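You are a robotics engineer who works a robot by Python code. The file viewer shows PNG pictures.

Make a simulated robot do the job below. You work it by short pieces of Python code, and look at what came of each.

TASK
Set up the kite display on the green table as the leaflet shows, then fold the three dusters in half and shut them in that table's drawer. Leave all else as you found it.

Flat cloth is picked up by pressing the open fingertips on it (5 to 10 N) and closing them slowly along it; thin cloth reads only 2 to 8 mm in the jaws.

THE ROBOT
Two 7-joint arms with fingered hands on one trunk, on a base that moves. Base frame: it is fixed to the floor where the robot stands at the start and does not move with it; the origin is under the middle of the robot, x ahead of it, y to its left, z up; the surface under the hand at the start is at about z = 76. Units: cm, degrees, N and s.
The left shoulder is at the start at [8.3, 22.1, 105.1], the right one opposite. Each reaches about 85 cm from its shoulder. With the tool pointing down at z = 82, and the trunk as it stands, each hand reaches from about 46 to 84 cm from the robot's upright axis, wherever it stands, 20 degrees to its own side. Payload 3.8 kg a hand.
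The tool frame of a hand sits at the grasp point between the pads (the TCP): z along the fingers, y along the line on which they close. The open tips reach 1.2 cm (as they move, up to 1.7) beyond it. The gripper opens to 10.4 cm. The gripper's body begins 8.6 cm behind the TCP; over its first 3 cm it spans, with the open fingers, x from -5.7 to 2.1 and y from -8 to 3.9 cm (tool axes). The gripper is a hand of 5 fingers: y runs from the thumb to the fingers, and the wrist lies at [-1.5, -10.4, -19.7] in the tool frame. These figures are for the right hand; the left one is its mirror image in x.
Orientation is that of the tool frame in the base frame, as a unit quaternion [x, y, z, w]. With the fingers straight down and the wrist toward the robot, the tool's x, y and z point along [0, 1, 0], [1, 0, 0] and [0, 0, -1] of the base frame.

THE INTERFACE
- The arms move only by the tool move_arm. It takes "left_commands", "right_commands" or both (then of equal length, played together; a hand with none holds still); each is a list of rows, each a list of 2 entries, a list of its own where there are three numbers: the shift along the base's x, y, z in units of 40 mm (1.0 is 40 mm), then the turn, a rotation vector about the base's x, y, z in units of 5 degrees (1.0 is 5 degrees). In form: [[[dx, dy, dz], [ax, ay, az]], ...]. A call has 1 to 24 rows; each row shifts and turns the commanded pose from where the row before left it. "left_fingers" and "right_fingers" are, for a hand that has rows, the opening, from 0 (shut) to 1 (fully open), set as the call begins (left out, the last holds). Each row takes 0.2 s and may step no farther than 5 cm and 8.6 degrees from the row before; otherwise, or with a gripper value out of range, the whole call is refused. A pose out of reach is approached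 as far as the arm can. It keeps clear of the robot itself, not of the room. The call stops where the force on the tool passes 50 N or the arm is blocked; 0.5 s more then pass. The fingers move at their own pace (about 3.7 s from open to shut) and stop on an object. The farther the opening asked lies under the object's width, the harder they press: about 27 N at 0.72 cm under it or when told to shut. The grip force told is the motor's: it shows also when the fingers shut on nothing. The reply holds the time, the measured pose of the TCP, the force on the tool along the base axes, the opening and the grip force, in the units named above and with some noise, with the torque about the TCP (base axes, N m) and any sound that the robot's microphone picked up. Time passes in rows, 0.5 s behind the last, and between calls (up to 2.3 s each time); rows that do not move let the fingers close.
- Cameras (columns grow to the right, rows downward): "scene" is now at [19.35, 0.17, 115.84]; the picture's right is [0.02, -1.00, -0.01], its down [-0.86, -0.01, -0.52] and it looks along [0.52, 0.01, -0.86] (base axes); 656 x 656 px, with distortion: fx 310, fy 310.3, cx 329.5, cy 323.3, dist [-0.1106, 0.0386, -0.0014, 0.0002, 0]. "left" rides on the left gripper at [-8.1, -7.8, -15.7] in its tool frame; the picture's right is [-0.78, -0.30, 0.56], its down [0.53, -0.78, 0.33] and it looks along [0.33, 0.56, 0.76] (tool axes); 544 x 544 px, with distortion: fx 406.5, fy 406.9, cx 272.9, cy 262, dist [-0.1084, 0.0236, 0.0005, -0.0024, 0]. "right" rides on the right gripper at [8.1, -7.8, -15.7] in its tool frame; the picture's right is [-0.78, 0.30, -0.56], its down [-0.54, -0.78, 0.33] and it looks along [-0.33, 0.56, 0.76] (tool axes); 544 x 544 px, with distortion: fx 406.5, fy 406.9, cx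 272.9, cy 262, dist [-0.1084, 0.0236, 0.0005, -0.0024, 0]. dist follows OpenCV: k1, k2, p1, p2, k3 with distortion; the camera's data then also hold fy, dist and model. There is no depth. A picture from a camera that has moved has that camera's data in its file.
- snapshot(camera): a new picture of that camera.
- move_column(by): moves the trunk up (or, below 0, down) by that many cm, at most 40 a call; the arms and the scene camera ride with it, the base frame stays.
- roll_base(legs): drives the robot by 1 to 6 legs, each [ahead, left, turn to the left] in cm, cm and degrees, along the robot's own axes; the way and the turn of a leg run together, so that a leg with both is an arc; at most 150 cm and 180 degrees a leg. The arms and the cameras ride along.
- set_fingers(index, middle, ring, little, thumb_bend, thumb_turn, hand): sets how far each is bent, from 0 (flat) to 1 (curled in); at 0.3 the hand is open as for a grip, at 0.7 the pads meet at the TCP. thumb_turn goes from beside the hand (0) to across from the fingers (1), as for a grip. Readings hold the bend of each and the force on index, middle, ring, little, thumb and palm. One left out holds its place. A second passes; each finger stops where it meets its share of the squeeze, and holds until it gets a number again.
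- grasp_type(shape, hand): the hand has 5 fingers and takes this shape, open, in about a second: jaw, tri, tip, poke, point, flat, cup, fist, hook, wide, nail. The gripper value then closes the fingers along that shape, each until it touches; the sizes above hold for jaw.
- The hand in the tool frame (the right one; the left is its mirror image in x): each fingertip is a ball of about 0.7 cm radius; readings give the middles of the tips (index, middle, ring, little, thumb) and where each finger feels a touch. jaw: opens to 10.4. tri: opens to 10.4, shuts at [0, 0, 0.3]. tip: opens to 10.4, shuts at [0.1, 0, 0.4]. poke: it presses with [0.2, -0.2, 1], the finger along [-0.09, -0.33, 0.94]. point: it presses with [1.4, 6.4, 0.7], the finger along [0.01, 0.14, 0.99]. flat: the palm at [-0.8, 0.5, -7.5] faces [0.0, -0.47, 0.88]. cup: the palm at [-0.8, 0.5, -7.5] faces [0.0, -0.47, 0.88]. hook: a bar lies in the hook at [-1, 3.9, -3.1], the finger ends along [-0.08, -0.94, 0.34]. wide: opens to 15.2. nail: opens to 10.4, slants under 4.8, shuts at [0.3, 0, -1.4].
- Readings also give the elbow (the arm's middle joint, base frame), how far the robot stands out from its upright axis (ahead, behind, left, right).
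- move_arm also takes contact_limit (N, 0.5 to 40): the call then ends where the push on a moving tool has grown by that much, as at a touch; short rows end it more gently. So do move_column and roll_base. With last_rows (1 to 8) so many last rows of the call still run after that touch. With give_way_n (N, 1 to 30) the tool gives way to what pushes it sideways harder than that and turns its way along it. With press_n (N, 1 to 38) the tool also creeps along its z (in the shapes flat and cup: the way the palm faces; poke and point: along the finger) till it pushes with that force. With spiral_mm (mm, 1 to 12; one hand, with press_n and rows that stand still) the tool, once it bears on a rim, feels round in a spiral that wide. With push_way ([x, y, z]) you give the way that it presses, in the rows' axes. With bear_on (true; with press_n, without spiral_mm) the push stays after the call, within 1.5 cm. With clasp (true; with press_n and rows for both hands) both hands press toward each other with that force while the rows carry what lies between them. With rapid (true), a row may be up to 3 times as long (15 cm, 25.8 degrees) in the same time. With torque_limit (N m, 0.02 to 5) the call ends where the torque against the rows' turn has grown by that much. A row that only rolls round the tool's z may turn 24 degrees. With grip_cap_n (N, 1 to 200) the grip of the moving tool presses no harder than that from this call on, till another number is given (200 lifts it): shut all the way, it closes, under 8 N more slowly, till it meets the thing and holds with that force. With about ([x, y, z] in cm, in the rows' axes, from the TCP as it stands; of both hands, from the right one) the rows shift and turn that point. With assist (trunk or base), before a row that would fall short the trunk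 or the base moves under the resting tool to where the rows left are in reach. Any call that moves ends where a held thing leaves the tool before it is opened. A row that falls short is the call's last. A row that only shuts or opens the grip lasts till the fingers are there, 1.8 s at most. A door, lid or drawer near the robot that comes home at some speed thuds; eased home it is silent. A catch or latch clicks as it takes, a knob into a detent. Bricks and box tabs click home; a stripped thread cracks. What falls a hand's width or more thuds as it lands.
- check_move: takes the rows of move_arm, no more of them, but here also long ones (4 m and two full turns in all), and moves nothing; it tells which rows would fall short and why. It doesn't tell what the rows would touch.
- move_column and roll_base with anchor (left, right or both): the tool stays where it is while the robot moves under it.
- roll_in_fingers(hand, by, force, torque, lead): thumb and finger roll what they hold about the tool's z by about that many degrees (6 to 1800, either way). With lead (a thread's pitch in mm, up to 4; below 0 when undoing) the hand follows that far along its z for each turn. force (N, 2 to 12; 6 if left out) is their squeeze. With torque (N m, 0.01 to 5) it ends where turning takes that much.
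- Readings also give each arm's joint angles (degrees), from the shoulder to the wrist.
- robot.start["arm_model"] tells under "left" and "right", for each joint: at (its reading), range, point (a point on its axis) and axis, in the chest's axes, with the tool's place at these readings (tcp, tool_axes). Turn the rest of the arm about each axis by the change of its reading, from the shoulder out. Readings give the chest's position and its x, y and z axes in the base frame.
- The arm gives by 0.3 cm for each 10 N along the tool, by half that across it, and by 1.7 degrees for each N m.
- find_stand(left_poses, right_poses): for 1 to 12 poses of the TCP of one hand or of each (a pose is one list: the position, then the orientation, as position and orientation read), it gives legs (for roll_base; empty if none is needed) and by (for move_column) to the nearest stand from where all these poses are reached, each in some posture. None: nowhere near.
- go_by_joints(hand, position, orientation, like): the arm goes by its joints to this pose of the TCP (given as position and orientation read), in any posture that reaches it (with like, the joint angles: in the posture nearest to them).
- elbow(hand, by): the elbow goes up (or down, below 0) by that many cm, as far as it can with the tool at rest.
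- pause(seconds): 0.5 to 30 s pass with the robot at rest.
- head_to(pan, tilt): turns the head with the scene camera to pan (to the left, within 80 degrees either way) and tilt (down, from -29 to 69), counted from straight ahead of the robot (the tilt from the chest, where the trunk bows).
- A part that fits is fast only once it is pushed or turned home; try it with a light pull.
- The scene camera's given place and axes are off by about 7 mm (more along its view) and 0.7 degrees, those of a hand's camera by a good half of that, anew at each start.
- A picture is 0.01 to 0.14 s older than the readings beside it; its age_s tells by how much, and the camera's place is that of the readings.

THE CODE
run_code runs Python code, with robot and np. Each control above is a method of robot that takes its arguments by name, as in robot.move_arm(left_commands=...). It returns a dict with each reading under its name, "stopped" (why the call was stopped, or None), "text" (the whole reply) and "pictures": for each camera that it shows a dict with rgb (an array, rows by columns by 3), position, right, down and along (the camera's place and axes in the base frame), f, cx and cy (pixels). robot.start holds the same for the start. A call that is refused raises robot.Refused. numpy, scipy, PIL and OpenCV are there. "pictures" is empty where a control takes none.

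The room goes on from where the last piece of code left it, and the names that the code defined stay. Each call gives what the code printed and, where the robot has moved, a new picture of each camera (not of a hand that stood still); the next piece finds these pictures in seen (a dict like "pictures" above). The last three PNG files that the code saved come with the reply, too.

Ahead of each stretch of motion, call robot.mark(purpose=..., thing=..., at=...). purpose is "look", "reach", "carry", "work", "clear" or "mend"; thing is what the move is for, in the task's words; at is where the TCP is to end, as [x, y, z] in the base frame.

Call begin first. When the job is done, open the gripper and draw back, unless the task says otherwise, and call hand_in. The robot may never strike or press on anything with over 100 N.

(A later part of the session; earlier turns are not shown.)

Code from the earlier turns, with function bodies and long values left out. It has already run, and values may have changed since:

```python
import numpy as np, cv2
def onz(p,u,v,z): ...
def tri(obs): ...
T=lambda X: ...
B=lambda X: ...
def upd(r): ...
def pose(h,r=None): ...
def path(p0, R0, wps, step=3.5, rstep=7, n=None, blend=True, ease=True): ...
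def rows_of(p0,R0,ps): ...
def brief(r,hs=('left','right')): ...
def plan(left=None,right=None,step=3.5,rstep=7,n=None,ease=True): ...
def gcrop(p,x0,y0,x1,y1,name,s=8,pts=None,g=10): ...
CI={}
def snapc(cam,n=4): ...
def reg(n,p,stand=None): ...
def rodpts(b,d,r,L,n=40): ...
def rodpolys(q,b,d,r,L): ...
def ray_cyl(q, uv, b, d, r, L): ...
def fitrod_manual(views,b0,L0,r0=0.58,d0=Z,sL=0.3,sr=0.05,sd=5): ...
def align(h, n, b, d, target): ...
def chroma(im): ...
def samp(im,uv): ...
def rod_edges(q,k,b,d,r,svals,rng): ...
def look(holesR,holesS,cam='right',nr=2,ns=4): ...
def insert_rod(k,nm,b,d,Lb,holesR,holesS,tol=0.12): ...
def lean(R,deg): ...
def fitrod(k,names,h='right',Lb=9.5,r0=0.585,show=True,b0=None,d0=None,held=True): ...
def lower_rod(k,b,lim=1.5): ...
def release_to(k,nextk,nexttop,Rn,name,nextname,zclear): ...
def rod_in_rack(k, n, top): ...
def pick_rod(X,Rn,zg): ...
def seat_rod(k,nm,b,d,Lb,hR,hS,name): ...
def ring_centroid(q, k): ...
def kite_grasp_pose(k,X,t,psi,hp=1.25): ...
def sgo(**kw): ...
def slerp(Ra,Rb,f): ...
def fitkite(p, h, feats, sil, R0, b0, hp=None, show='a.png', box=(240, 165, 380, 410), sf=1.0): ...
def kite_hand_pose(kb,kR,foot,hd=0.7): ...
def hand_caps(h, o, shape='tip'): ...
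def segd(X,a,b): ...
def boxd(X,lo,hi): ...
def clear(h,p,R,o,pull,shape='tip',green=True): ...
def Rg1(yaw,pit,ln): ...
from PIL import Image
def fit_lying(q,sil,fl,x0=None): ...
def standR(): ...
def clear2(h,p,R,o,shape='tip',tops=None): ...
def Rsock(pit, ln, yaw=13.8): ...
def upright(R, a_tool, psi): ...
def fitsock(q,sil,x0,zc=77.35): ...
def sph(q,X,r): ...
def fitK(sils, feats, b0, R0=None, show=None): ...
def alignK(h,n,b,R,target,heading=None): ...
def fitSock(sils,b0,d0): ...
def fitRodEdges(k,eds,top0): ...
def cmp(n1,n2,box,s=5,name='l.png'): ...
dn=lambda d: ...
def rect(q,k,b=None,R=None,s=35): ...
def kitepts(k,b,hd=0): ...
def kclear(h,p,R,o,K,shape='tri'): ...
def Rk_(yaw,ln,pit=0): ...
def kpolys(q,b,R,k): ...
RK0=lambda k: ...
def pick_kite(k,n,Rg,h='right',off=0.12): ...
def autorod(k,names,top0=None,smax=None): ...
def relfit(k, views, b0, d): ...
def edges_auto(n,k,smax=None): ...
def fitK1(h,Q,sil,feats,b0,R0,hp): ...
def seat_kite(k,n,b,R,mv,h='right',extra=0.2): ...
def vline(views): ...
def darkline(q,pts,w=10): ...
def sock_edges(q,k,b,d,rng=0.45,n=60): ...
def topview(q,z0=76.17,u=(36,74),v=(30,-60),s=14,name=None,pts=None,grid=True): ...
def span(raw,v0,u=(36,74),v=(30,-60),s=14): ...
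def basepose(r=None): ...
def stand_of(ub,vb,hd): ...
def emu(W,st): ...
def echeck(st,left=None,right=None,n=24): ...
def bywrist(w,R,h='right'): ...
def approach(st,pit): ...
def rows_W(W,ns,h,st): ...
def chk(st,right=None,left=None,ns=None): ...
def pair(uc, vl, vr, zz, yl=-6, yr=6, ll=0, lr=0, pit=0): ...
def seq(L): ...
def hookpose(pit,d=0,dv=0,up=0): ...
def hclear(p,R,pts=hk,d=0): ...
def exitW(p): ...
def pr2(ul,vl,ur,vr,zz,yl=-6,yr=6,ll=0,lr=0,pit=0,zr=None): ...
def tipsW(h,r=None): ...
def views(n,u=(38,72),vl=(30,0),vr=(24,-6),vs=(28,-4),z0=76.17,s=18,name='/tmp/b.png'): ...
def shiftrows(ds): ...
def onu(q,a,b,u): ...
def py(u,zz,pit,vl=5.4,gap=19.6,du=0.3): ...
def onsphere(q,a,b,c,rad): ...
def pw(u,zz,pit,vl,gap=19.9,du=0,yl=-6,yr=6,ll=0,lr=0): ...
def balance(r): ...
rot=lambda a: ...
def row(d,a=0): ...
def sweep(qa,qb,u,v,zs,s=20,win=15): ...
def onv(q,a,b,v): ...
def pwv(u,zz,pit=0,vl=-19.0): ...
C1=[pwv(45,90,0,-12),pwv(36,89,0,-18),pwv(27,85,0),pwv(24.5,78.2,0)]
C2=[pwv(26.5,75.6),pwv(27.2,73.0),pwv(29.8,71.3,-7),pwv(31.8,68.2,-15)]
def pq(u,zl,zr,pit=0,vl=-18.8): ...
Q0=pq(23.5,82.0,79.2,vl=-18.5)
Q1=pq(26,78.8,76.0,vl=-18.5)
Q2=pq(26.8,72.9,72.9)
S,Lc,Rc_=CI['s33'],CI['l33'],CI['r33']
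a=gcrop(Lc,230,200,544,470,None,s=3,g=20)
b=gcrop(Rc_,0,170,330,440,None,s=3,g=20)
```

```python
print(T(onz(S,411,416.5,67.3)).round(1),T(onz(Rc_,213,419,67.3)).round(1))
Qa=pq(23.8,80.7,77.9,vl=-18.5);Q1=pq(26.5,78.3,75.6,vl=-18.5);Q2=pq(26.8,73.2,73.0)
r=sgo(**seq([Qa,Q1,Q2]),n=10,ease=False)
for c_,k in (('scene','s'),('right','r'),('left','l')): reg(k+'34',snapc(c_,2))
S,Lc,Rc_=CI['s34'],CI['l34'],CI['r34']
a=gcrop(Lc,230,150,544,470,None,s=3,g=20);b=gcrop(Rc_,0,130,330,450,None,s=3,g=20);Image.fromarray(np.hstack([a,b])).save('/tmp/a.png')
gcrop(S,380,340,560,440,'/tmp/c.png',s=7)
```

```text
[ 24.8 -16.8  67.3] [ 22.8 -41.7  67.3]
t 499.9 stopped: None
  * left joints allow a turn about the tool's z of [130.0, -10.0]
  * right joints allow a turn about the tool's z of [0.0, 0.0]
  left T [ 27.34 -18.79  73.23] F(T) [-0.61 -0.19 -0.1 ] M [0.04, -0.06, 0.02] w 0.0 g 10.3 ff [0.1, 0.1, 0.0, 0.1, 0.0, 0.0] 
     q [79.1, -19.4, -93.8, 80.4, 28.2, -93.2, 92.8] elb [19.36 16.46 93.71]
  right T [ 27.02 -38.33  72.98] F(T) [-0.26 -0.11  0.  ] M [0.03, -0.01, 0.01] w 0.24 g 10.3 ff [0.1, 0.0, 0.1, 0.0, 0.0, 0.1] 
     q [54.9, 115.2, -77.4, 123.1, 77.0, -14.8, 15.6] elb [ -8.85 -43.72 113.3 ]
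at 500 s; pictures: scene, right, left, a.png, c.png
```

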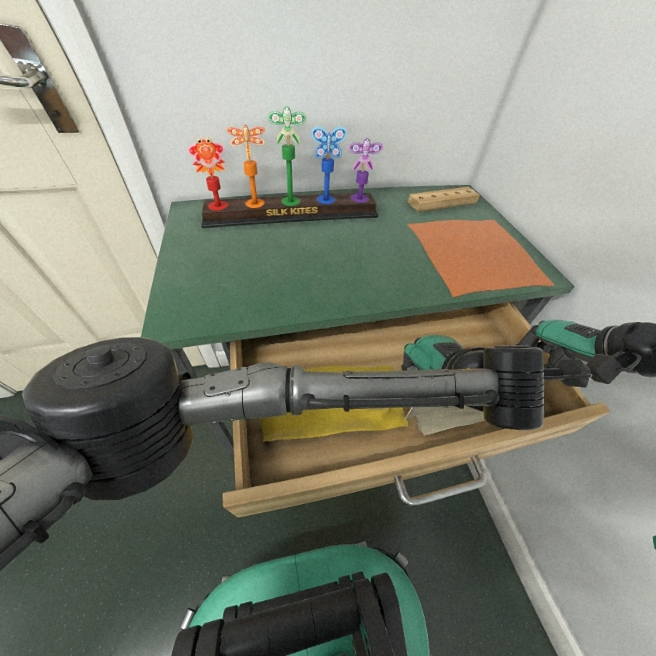

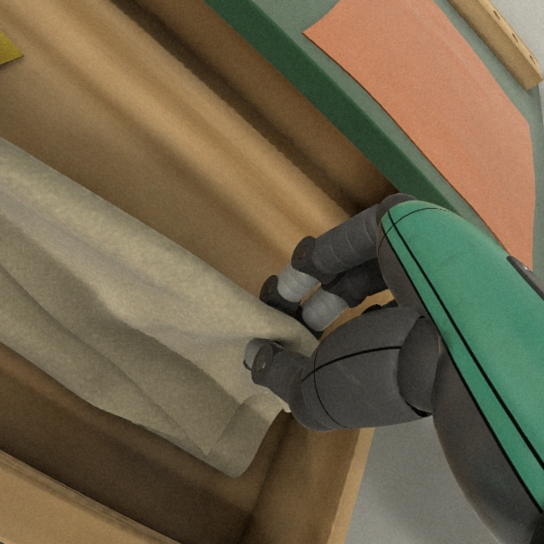

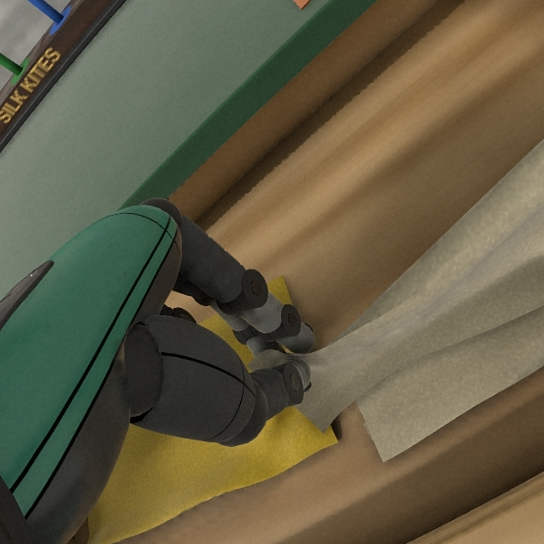

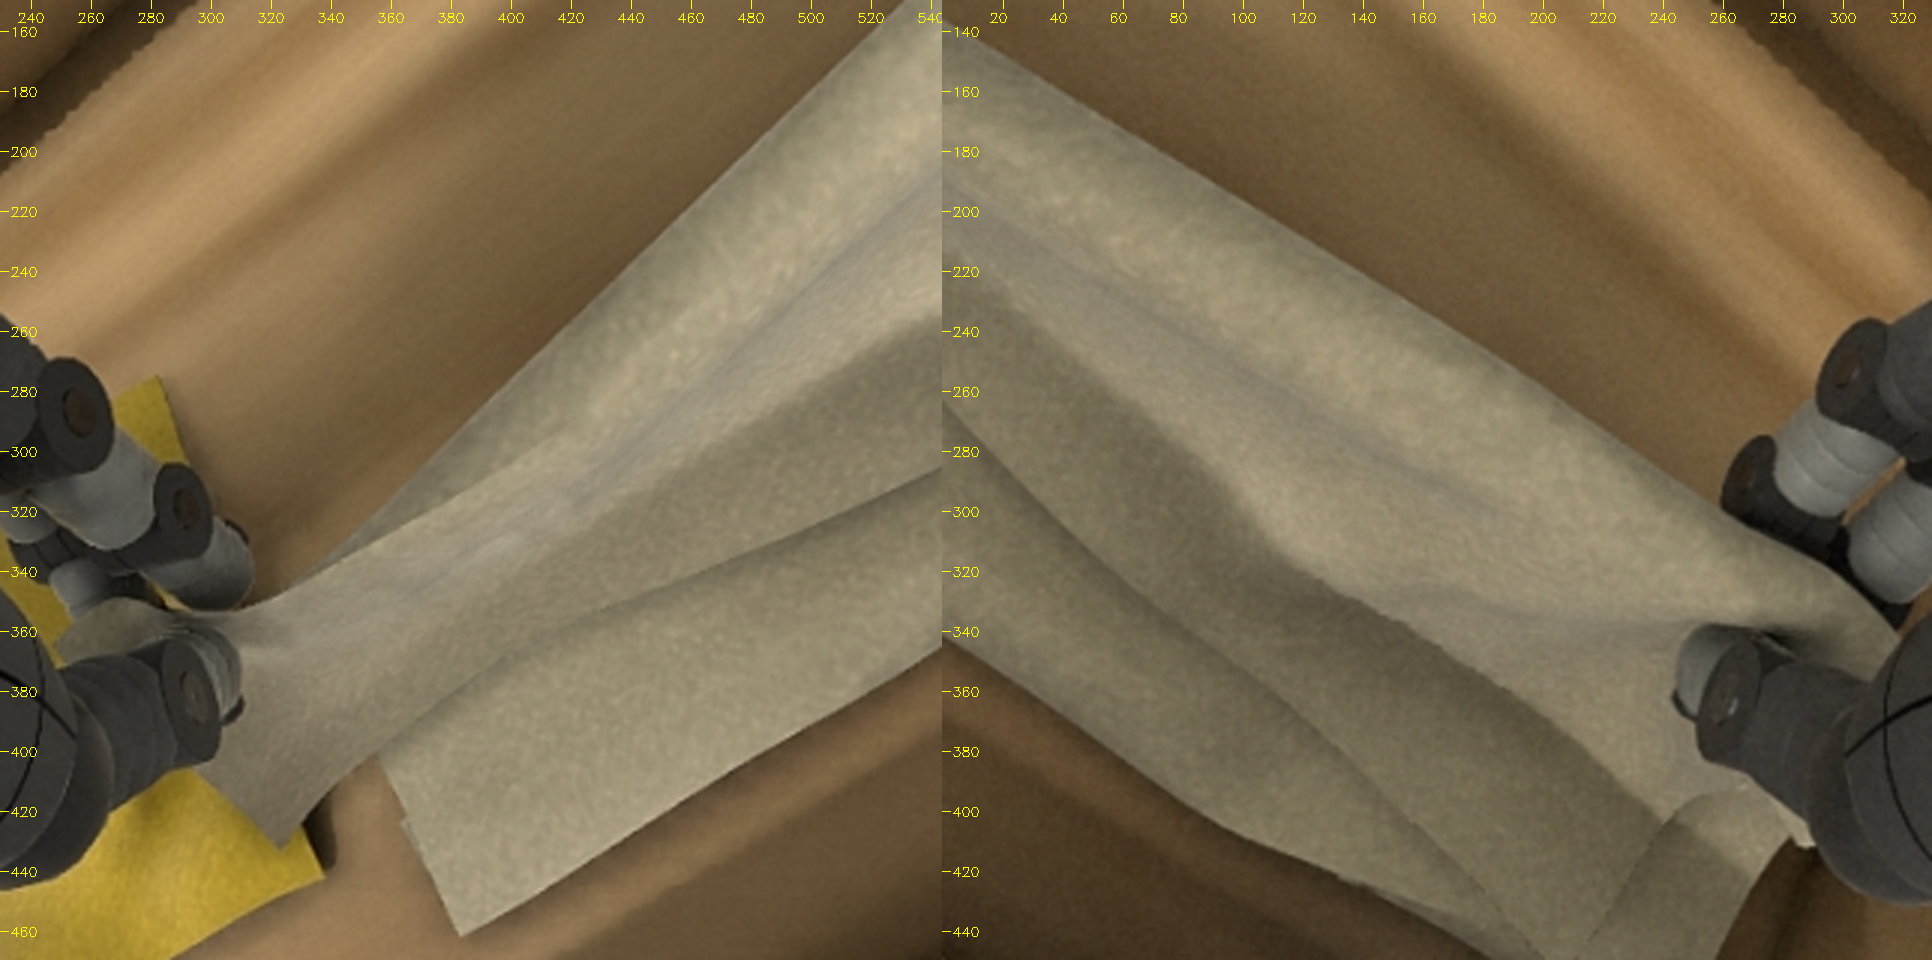

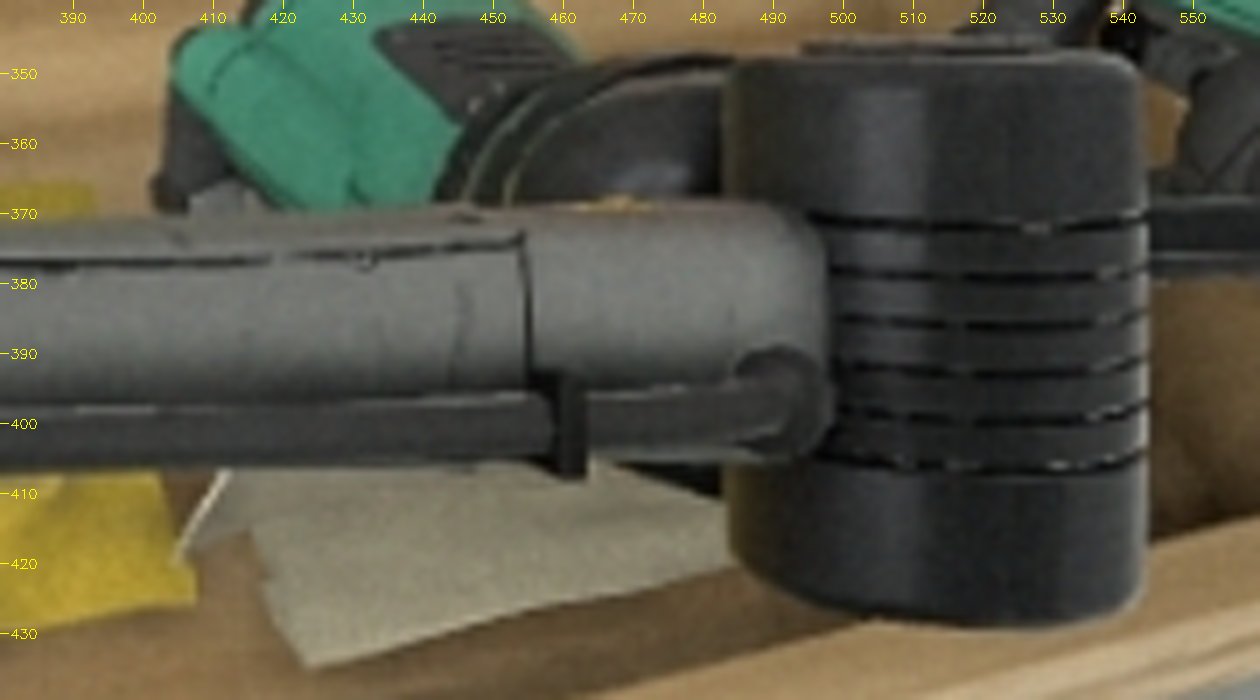

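```python
for c_,k in (('right','r'),('left','l')): reg(k+'34',snapc(c_,6))
def tv2(n,u=(16,40),vl=(-10,-36),vr=(-22,-48),z0=65.9,s=32,name='/tmp/b.png',g=0.6):
    ims=[topview(CI[k+n],z0=z0,u=u,v=v,s=s)[0] for k,v in (('l',vl),('r',vr))]
    im=np.hstack(ims).astype(float)/255;Image.fromarray((np.clip(im**g*1.15-0.1,0,1)*255).astype(np.uint8)).save(name)
tv2('34')
Lc,Rc_=CI['l34'],CI['r34']
print(T(onz(Lc,384,461,66.2)).round(1),T(onz(Lc,364,423,65.8)).round(1),T(onz(Rc_,238,476,65.8)).round(1),T(onz(Rc_,205,456,66.1)).round(1), T(tri([(Lc,323,432),(CI['s34'],405,420)])[0]).round(1))
```

```text
[ 21.8 -18.5  66.2] [ 24.1 -18.3  65.8] [ 22.7 -43.3  65.8] [ 22.6 -40.7  66.1] [ 24.7 -15.9  66.3]
at 500 s; pictures: b.png
```

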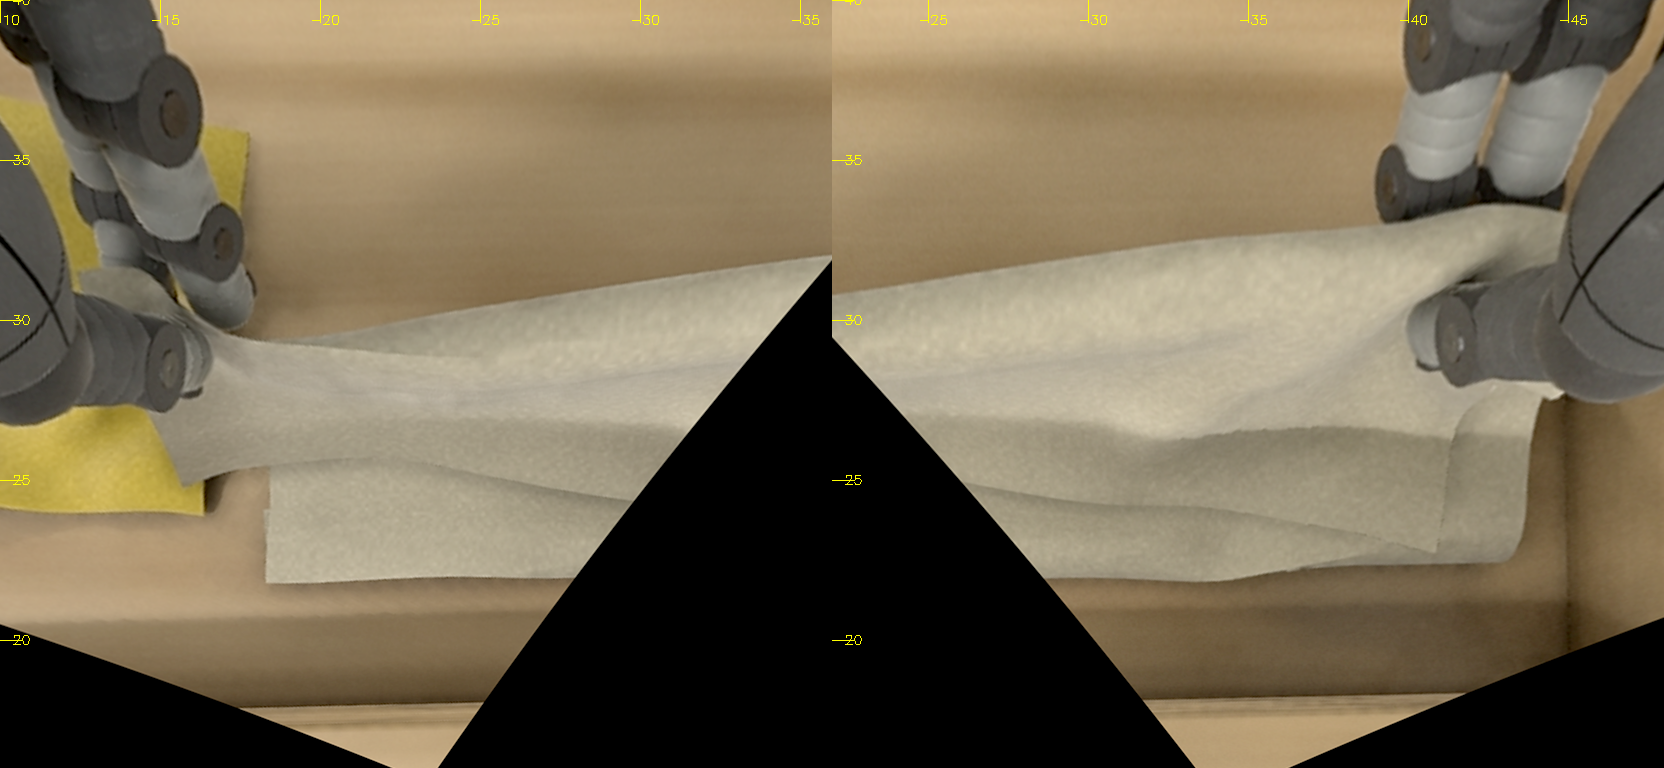

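```python
def pq2(ul,zl,ur,zr,vl,pit=0):
    gap=np.sqrt(19.5**2-(zl-zr)**2-(ul-0.6-ur)**2)
    return pr2(ul,vl,ur,vl-gap,zl,pit=pit,zr=zr)
R0=pq2(28.5,77.0,27.5,75.2,-18.3);R1=pq2(31.5,79.3,29.8,76.5,-17.8)
robot.mark(purpose='mend',thing='white duster',at=R1[1][0].round(1).tolist())
r=sgo(**seq([R0,R1]),n=6,ease=False)
for c_,k in (('right','r'),('left','l')): reg(k+'35',snapc(c_,3))
tv2('35')
```

```text
t 501.7 stopped: None
  * left joints allow a turn about the tool's z of [130.0, -10.0]
  * right joints allow a turn about the tool's z of [0.0, 0.0]
  left T [ 31.52 -17.85  79.35] F(T) [-0.45 -0.04  0.1 ] M [0.03, -0.04, 0.01] w 0.0 g 10.1 ff [0.0, 0.0, 0.0, 0.0, 0.1, 0.1] 
     q [88.3, -17.4, -88.0, 80.2, 36.3, -93.5, 87.9] elb [21.37 17.39 97.69]
  right T [ 29.82 -37.08  76.48] F(T) [-0.09 -0.5  -0.2 ] M [0.06, 0.01, 0.02] w 0.24 g 10.3 ff [0.1, 0.0, 0.0, 0.0, 0.0, 0.0] 
     q [56.3, 114.3, -69.7, 123.9, 80.2, -23.0, 16.3] elb [ -8.45 -43.85 112.99]
at 502 s; pictures: scene, right, left, b.png
```

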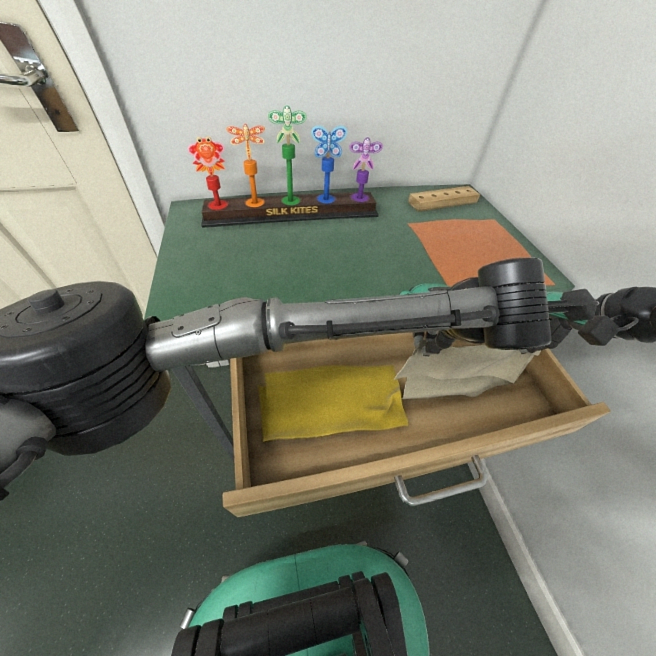

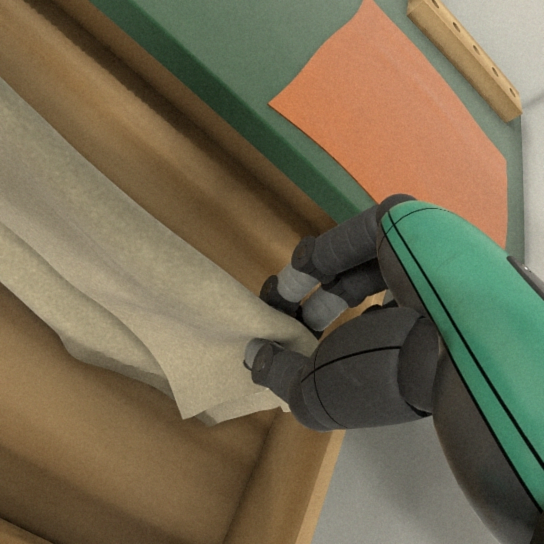

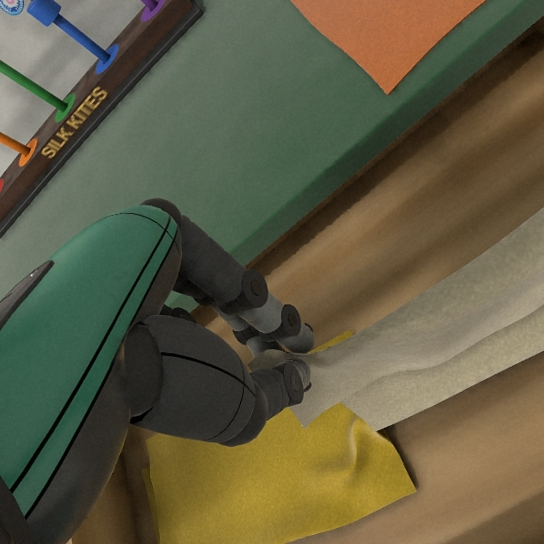

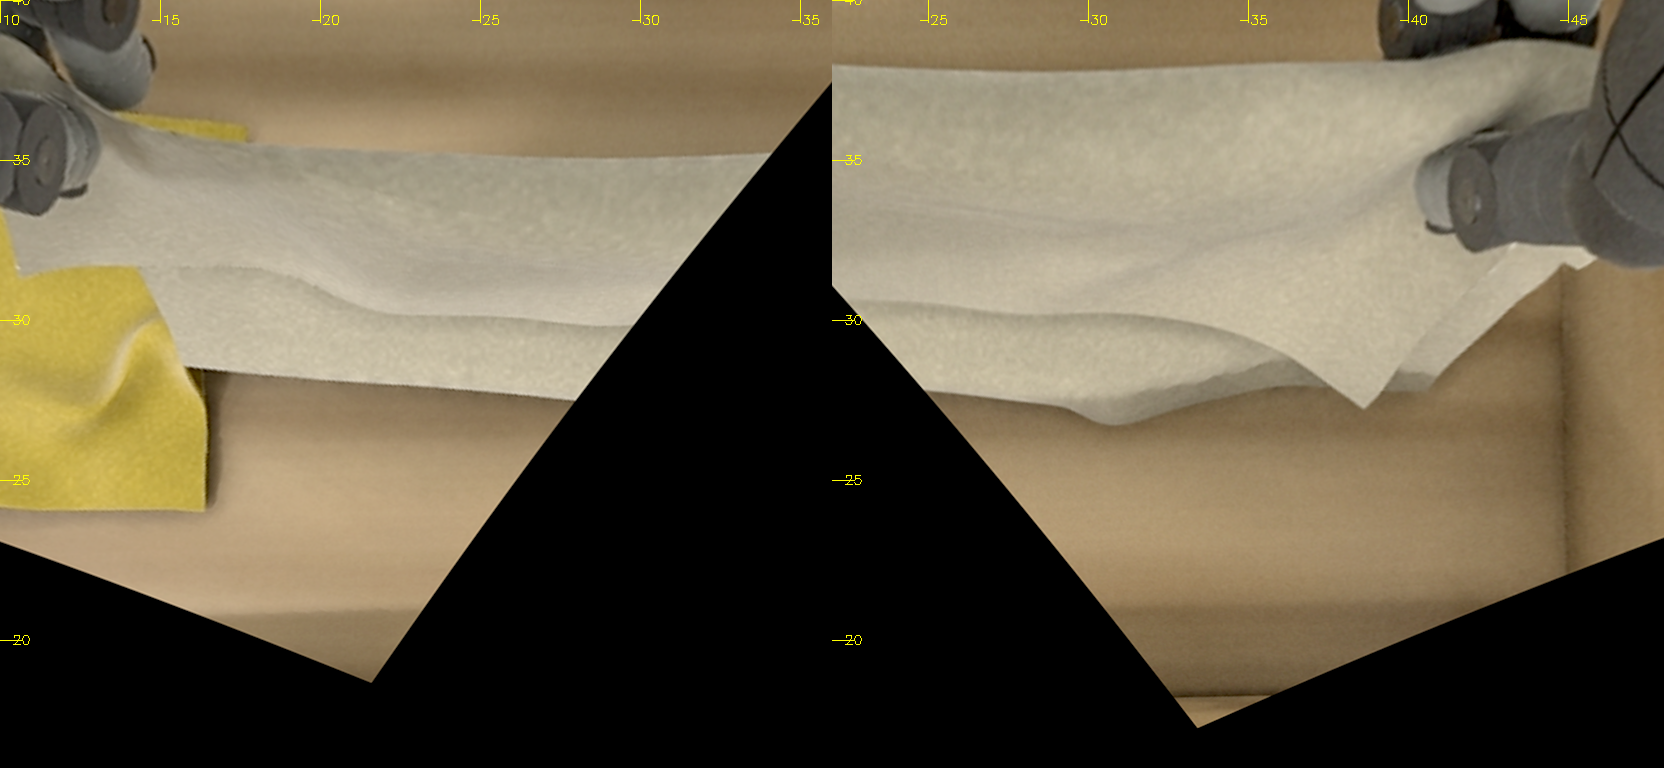

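```python
reg('s35',snapc('scene',6));S,Lc,Rc_=CI['s35'],CI['l35'],CI['r35']
gcrop(S,380,335,550,415,'/tmp/c.png',s=9)
a=gcrop(Lc,280,330,460,470,None,s=5,g=20);b=gcrop(Rc_,30,310,260,450,None,s=5,g=20);im=np.hstack([a,b])/255;Image.fromarray((np.clip(im**0.7*1.3-0.15,0,1)*255).astype(np.uint8)).save('/tmp/a.png')
X,res=tri([(Lc,377,431),(S,403.5,398.5)]);print(T(X).round(1),res)
```

```text
[ 28.2 -16.4  67.6] [0.08 0.08]
at 502 s; pictures: c.png
```

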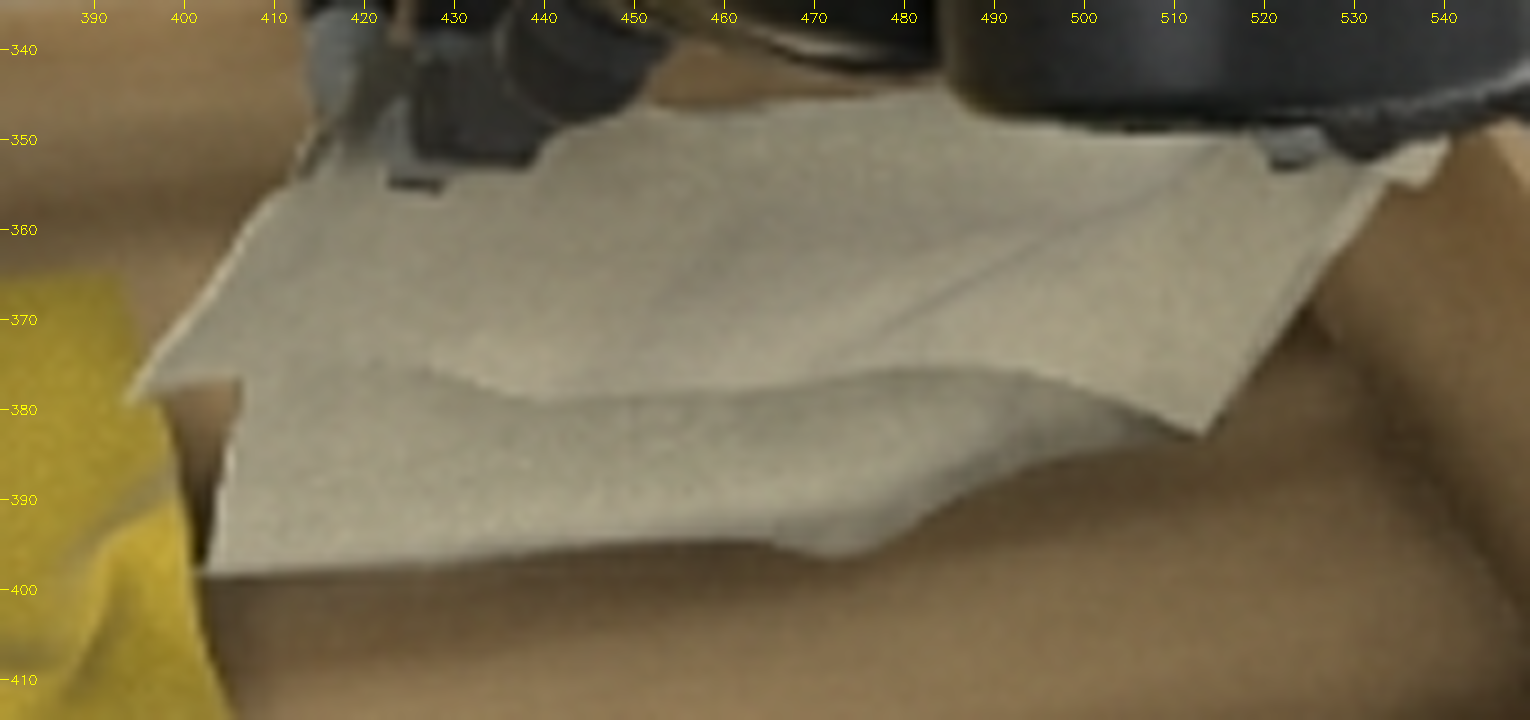

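```python
S0=pq2(25.3,80.0,24.8,77.3,-17.8);S1=pq2(28.3,77.3,27.5,75.3,-18.0);S2=pq2(29.2,74.0,28.4,74.0,-19.0)
robot.mark(purpose='carry',thing='white duster',at=B([30,-39.5,69]).round(1).tolist())
c={}
for i,h in enumerate(('left','right')):
    P=path(*pose(h),[S0[i]],n=5)+[S0[i]]+path(*S0[i],[S1[i],S2[i]],n=7,ease=False);c[h+'_commands']=rows_of(*pose(h),P)
t=robot.check_move(**c)['text'];print(t[:100])
if t.startswith('every'):
    r=upd(robot.move_arm(**c));brief(r)
    for c_,k in (('right','r'),('left','l'),('scene','s')): reg(k+'36',snapc(c_,3))
    tv2('36')
```

```text
every row is in reach
left fingertips at the last pose, as now bent (base frame): [[34.5, -7.8, 73.5
t 505.4 stopped: None
  * left joints allow a turn about the tool's z of [130.0, -10.0]
  * right joints allow a turn about the tool's z of [0.0, 0.0]
  left T [ 29.21 -19.02  73.93] F(T) [-0.59  0.13  0.1 ] M [0.01, -0.06, 0.0] w 0.0 g 10.3 ff [0.1, 0.0, 0.0, 0.0, 0.0, 0.1] 
     q [81.7, -19.8, -93.0, 77.4, 31.0, -91.1, 91.0] elb [19.84 16.26 94.82]
  right T [ 28.4  -38.49  73.97] F(T) [-0.26 -0.11 -0.1 ] M [0.02, 0.0, 0.0] w 0.24 g 10.0 ff [0.1, 0.0, 0.0, 0.1, 0.0, 0.0] 
     q [54.1, 114.4, -73.8, 121.8, 82.5, -16.8, 11.3] elb [ -8.31 -43.79 113.2 ]
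at 508 s; pictures: scene, right, left, b.png
```

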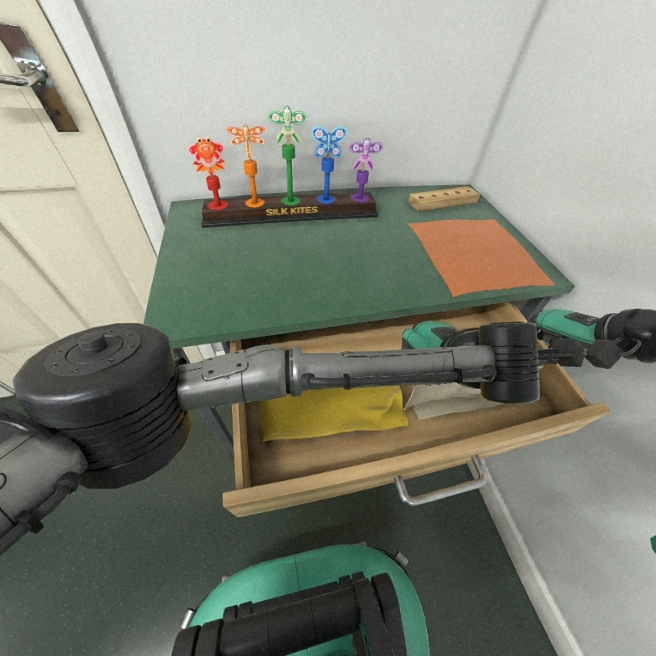

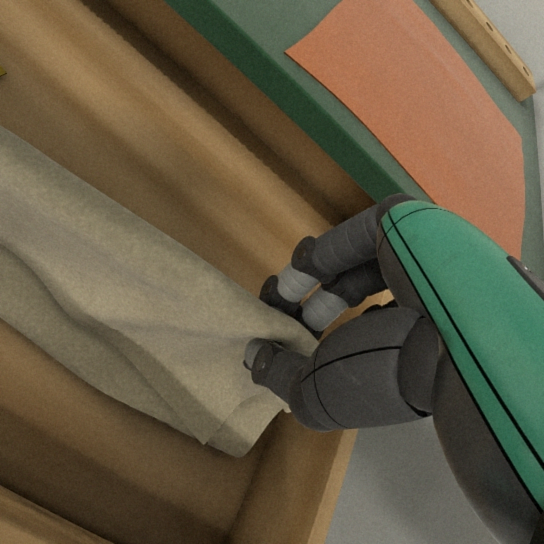

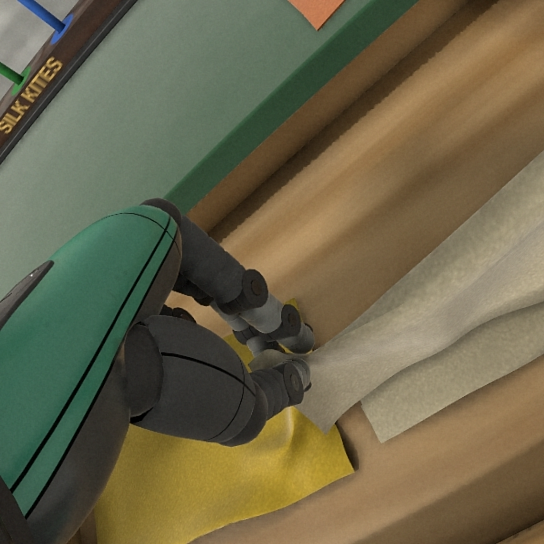

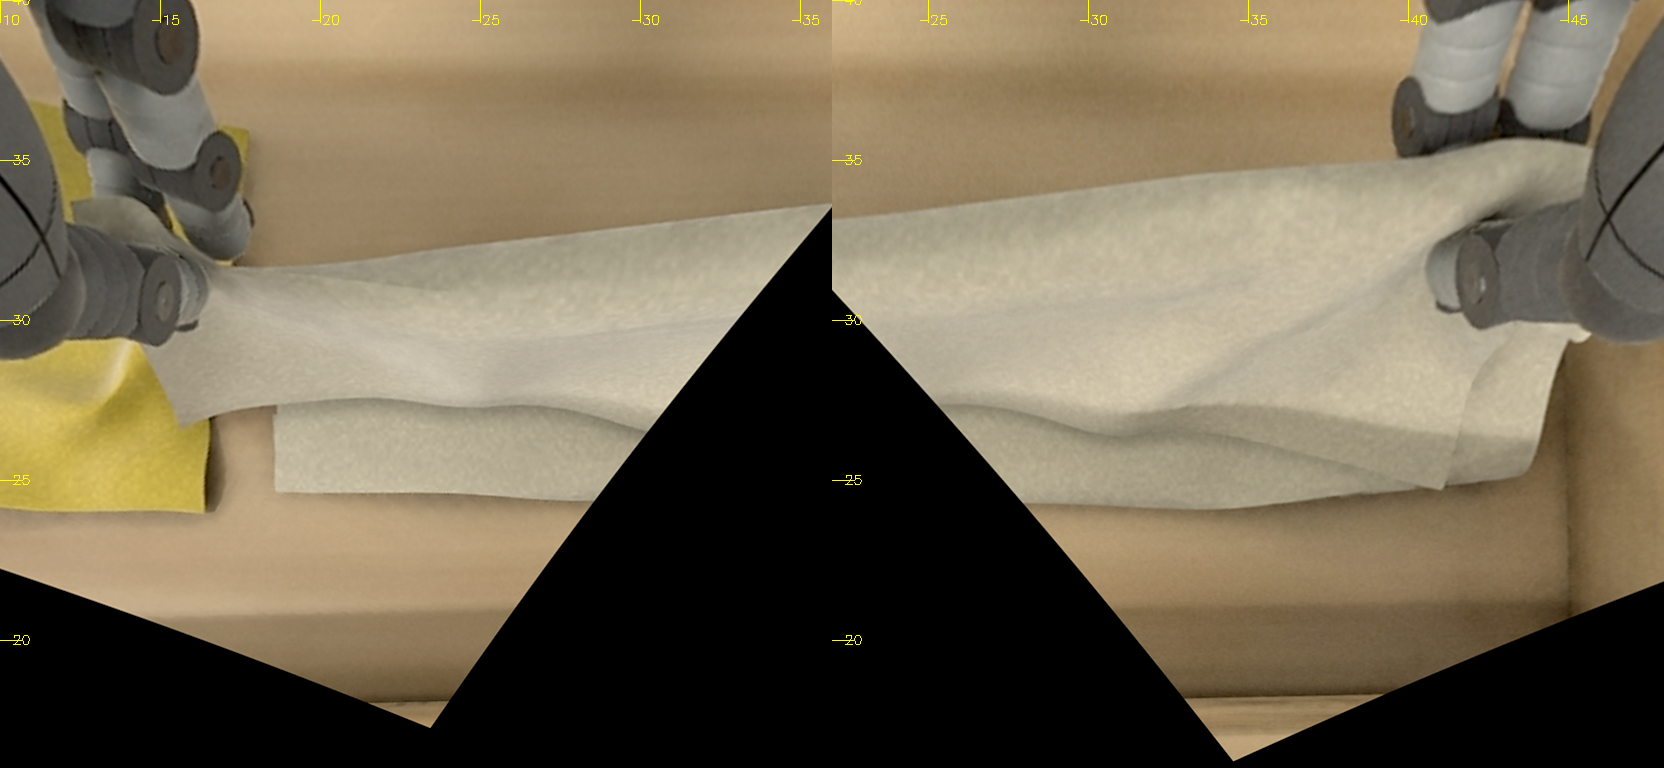

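```python
S3=pq2(26.8,74.0,28.2,74.2,-20.3);S4=pq2(27.3,72.6,28.5,72.6,-20.5)
r=sgo(**seq([S3,S4]),n=5,ease=False)
for c_,k in (('right','r'),('left','l'),('scene','s')): reg(k+'37',snapc(c_,3))
tv2('37')
```

```text
t 509.6 stopped: None
  * left joints allow a turn about the tool's z of [130.0, 0.0]
  * right joints allow a turn about the tool's z of [0.0, 0.0]
  left T [ 27.28 -20.42  72.58] F(T) [-0.48 -0.13  0.2 ] M [0.01, -0.05, 0.01] w 0.0 g 9.8 ff [0.0, 0.0, 0.0, 0.0, 0.0, 0.0] 
     q [76.9, -22.5, -92.9, 75.3, 26.4, -91.9, 91.0] elb [18.33 14.91 93.  ]
  right T [ 28.49 -39.97  72.64] F(T) [-0.26 -0.11 -0.2 ] M [0.04, -0.02, 0.01] w 0.24 g 9.9 ff [0.0, 0.0, 0.0, 0.0, 0.0, 0.1] 
     q [53.2, 112.8, -74.9, 118.4, 85.6, -15.0, 7.2] elb [ -7.68 -44.04 112.6 ]
at 510 s; pictures: scene, right, left, b.png
```

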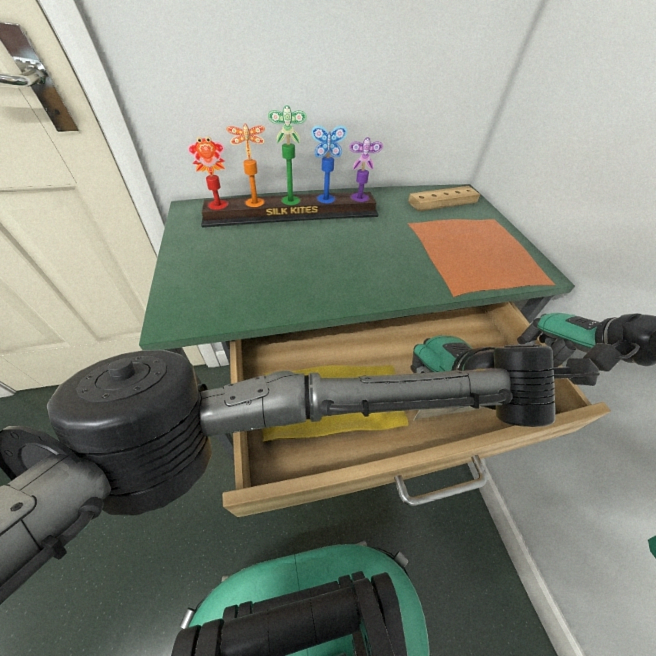

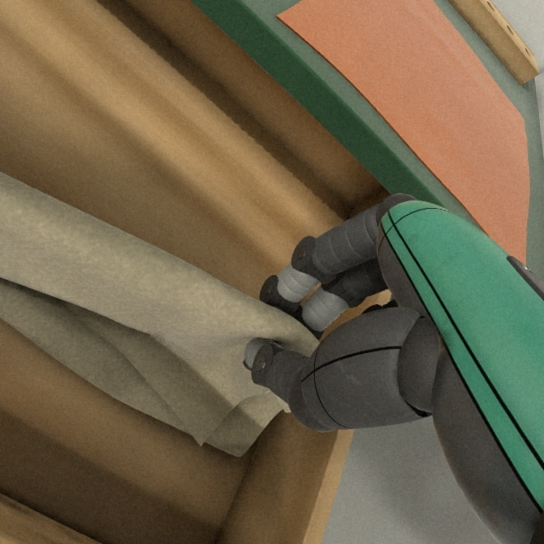

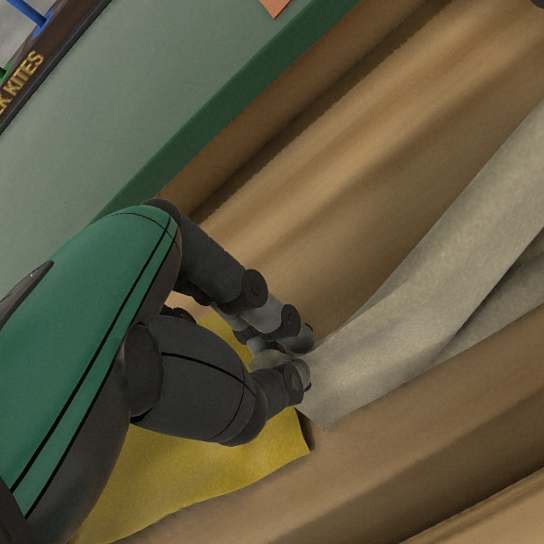

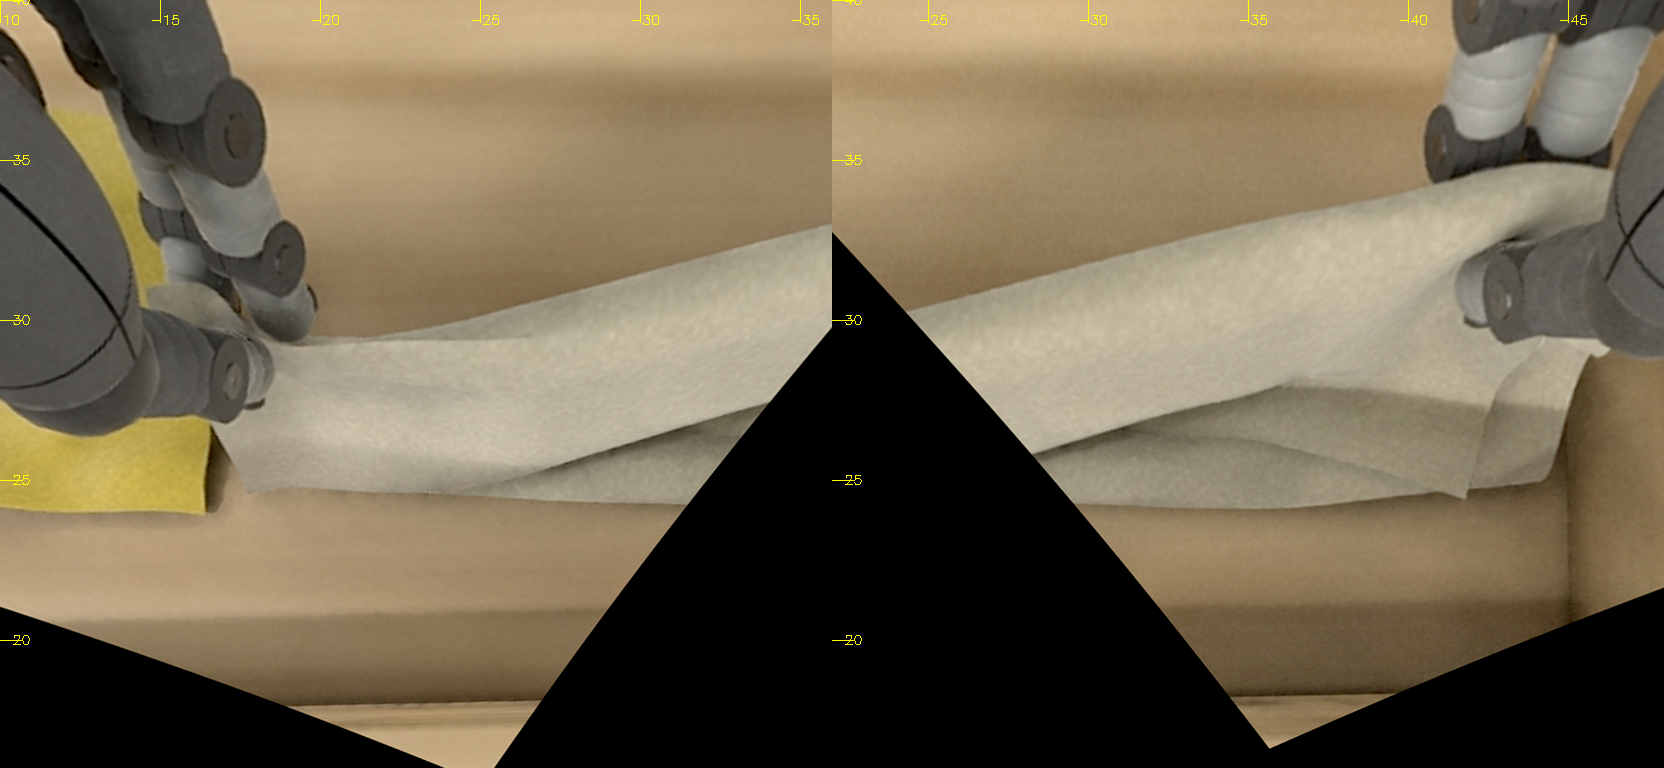

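```python
S5=pq2(30.0,71.5,30.1,71.5,-20.3,pit=-5);S6=pq2(32.0,69.0,31.7,69.0,-20.2,pit=-12)
r=sgo(**seq([S5,S6]),n=6,ease=False,contact_limit=4)
for c_,k in (('right','r'),('left','l'),('scene','s')): reg(k+'38',snapc(c_,3))
tv2('38')
```

```text
NOT RUN: left hand would fall short: row 4, 5, 6 (row 4: joint 2 at its end (1 is at the shoulder); short by 0.3 cm and 1.0 degrees; the last pose is in reach with the trunk moved by -10.0 cm; with assist the robot looks for a place from which the rows are in reach)
left fingertips at the last pose, as now bent (base frame): [[37.4, -8.0, 68.6], [37.0, -6.3, 68.6], [37.4, -4.4, 75.6], [37.0, -3.3, 76.0], [35.9, -7.6, 69.0]]
right fingertips at the last pose, as now bent (base frame): [[44.5, -24.2, 68.5], [44.6, -26.2, 68.6], [46.1, -27.0, 75.5], [46.6, -28.1, 76.0], [43.5, -25.3, 69.0]]
at 510 s; pictures: scene, b.png
```

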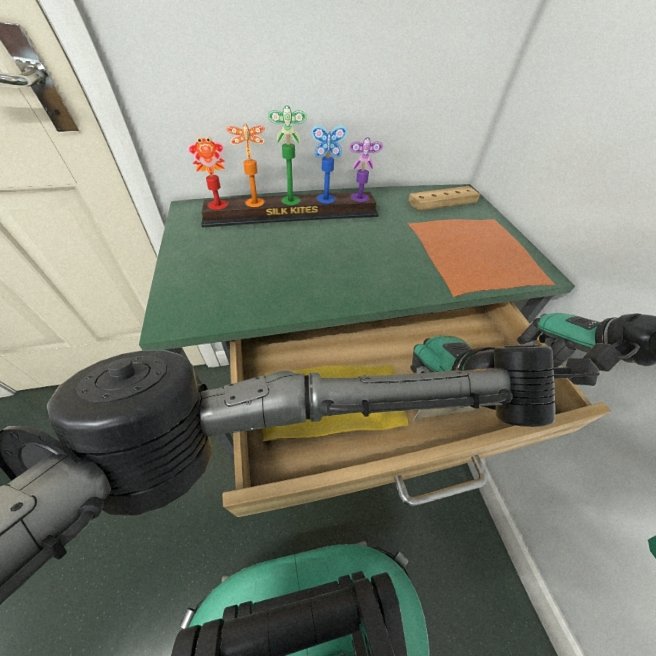

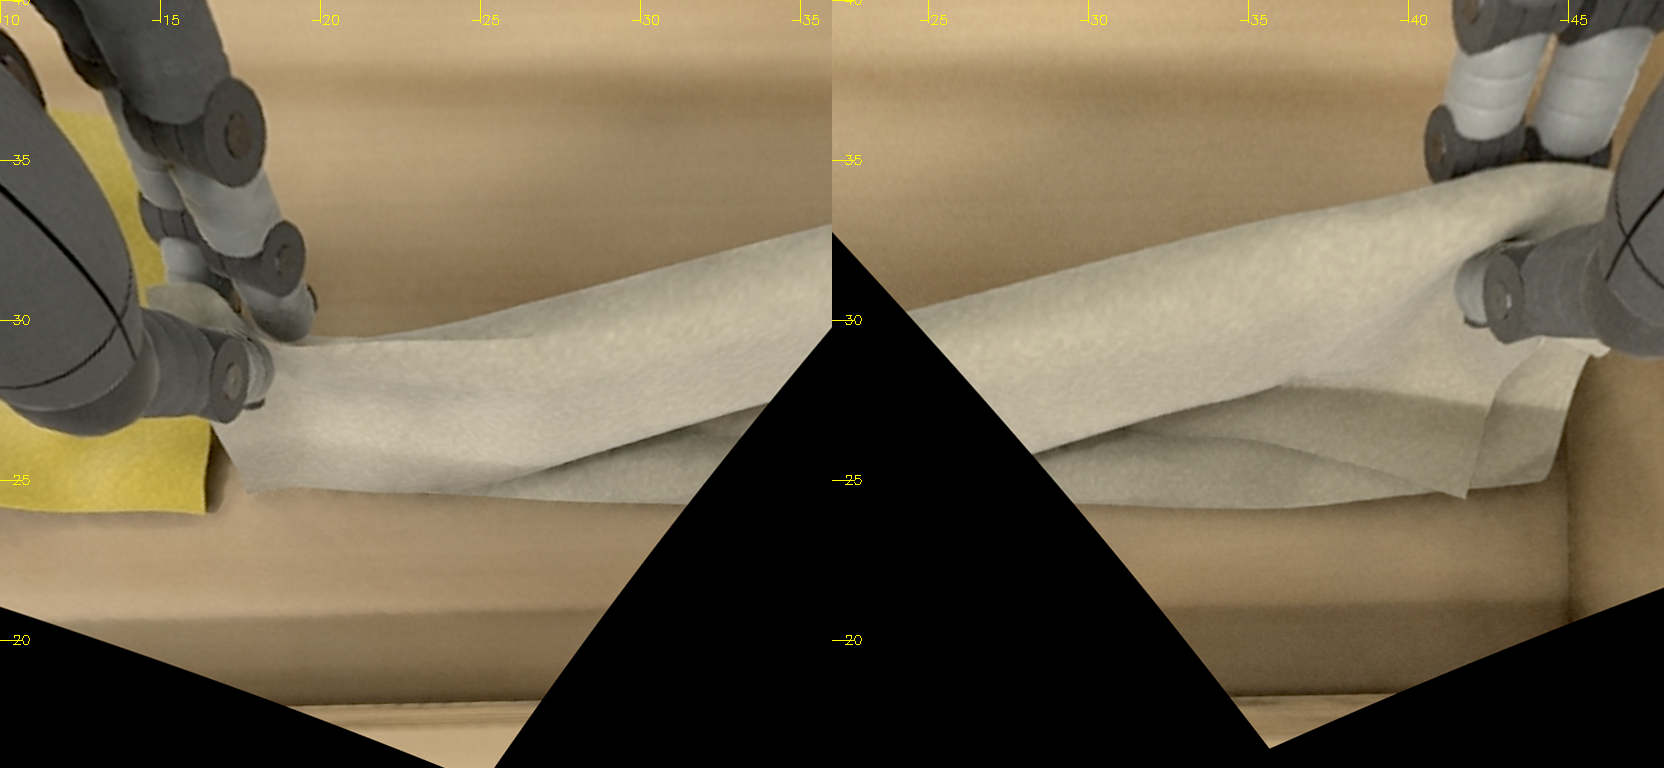

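```python
def pq3(ul,zl,ur,zr,vl,pit=0,ll=0,yl=-6):
    gap=np.sqrt(19.5**2-(zl-zr)**2-(ul-0.6-ur)**2)
    return pr2(ul,vl,ur,vl-gap,zl,pit=pit,zr=zr,ll=ll,yl=yl)
for ll_,yl_ in ((3,-6),(5,-8),(8,-10)):
    S5=pq3(30.0,71.5,30.1,71.5,-20.3,-5,ll_*.6,-6+(yl_+6)*.6);S6=pq3(32.0,69.0,31.7,69.0,-20.2,-12,ll_,yl_)
    t=robot.check_move(**plan(**seq([S5,S6]),n=6,ease=False))['text'];print(ll_,t[:120])
    if t.startswith('every'): break
r=sgo(**seq([S5,S6]),n=6,ease=False,contact_limit=4)
for c_,k in (('right','r'),('left','l'),('scene','s')): reg(k+'38',snapc(c_,3))
tv2('38')
```

```text
3 every row is in reach
left fingertips at the last pose, as now bent (base frame): [[37.4, -8.0, 68.6], [36.9, -6.3, 68.6
t 512.5 stopped: None
  * left joints allow a turn about the tool's z of [90.0, 0.0]
  * right joints allow a turn about the tool's z of [160.0, -170.0]
  left T [ 31.97 -20.26  68.98] F(T) [-0.81 -0.43  0.2 ] M [0.09, -0.06, 0.02] w 0.0 g 10.1 ff [0.1, 0.1, 0.0, 0.1, 0.0, 0.0] 
     q [74.5, -23.0, -86.2, 59.5, 33.8, -80.5, 78.9] elb [17.94 14.76 92.51]
  right T [ 31.71 -39.71  68.97] F(T) [-0.11 -0.28  0.  ] M [0.05, 0.01, 0.01] w 0.24 g 10.2 ff [0.0, 0.0, 0.0, 0.0, 0.0, 0.1] 
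     q [51.9, 97.5, -66.6, 106.6, 83.0, -35.3, 8.3] elb [ -2.65 -45.17 106.91]
at 512 s; pictures: scene, right, left, b.png
```

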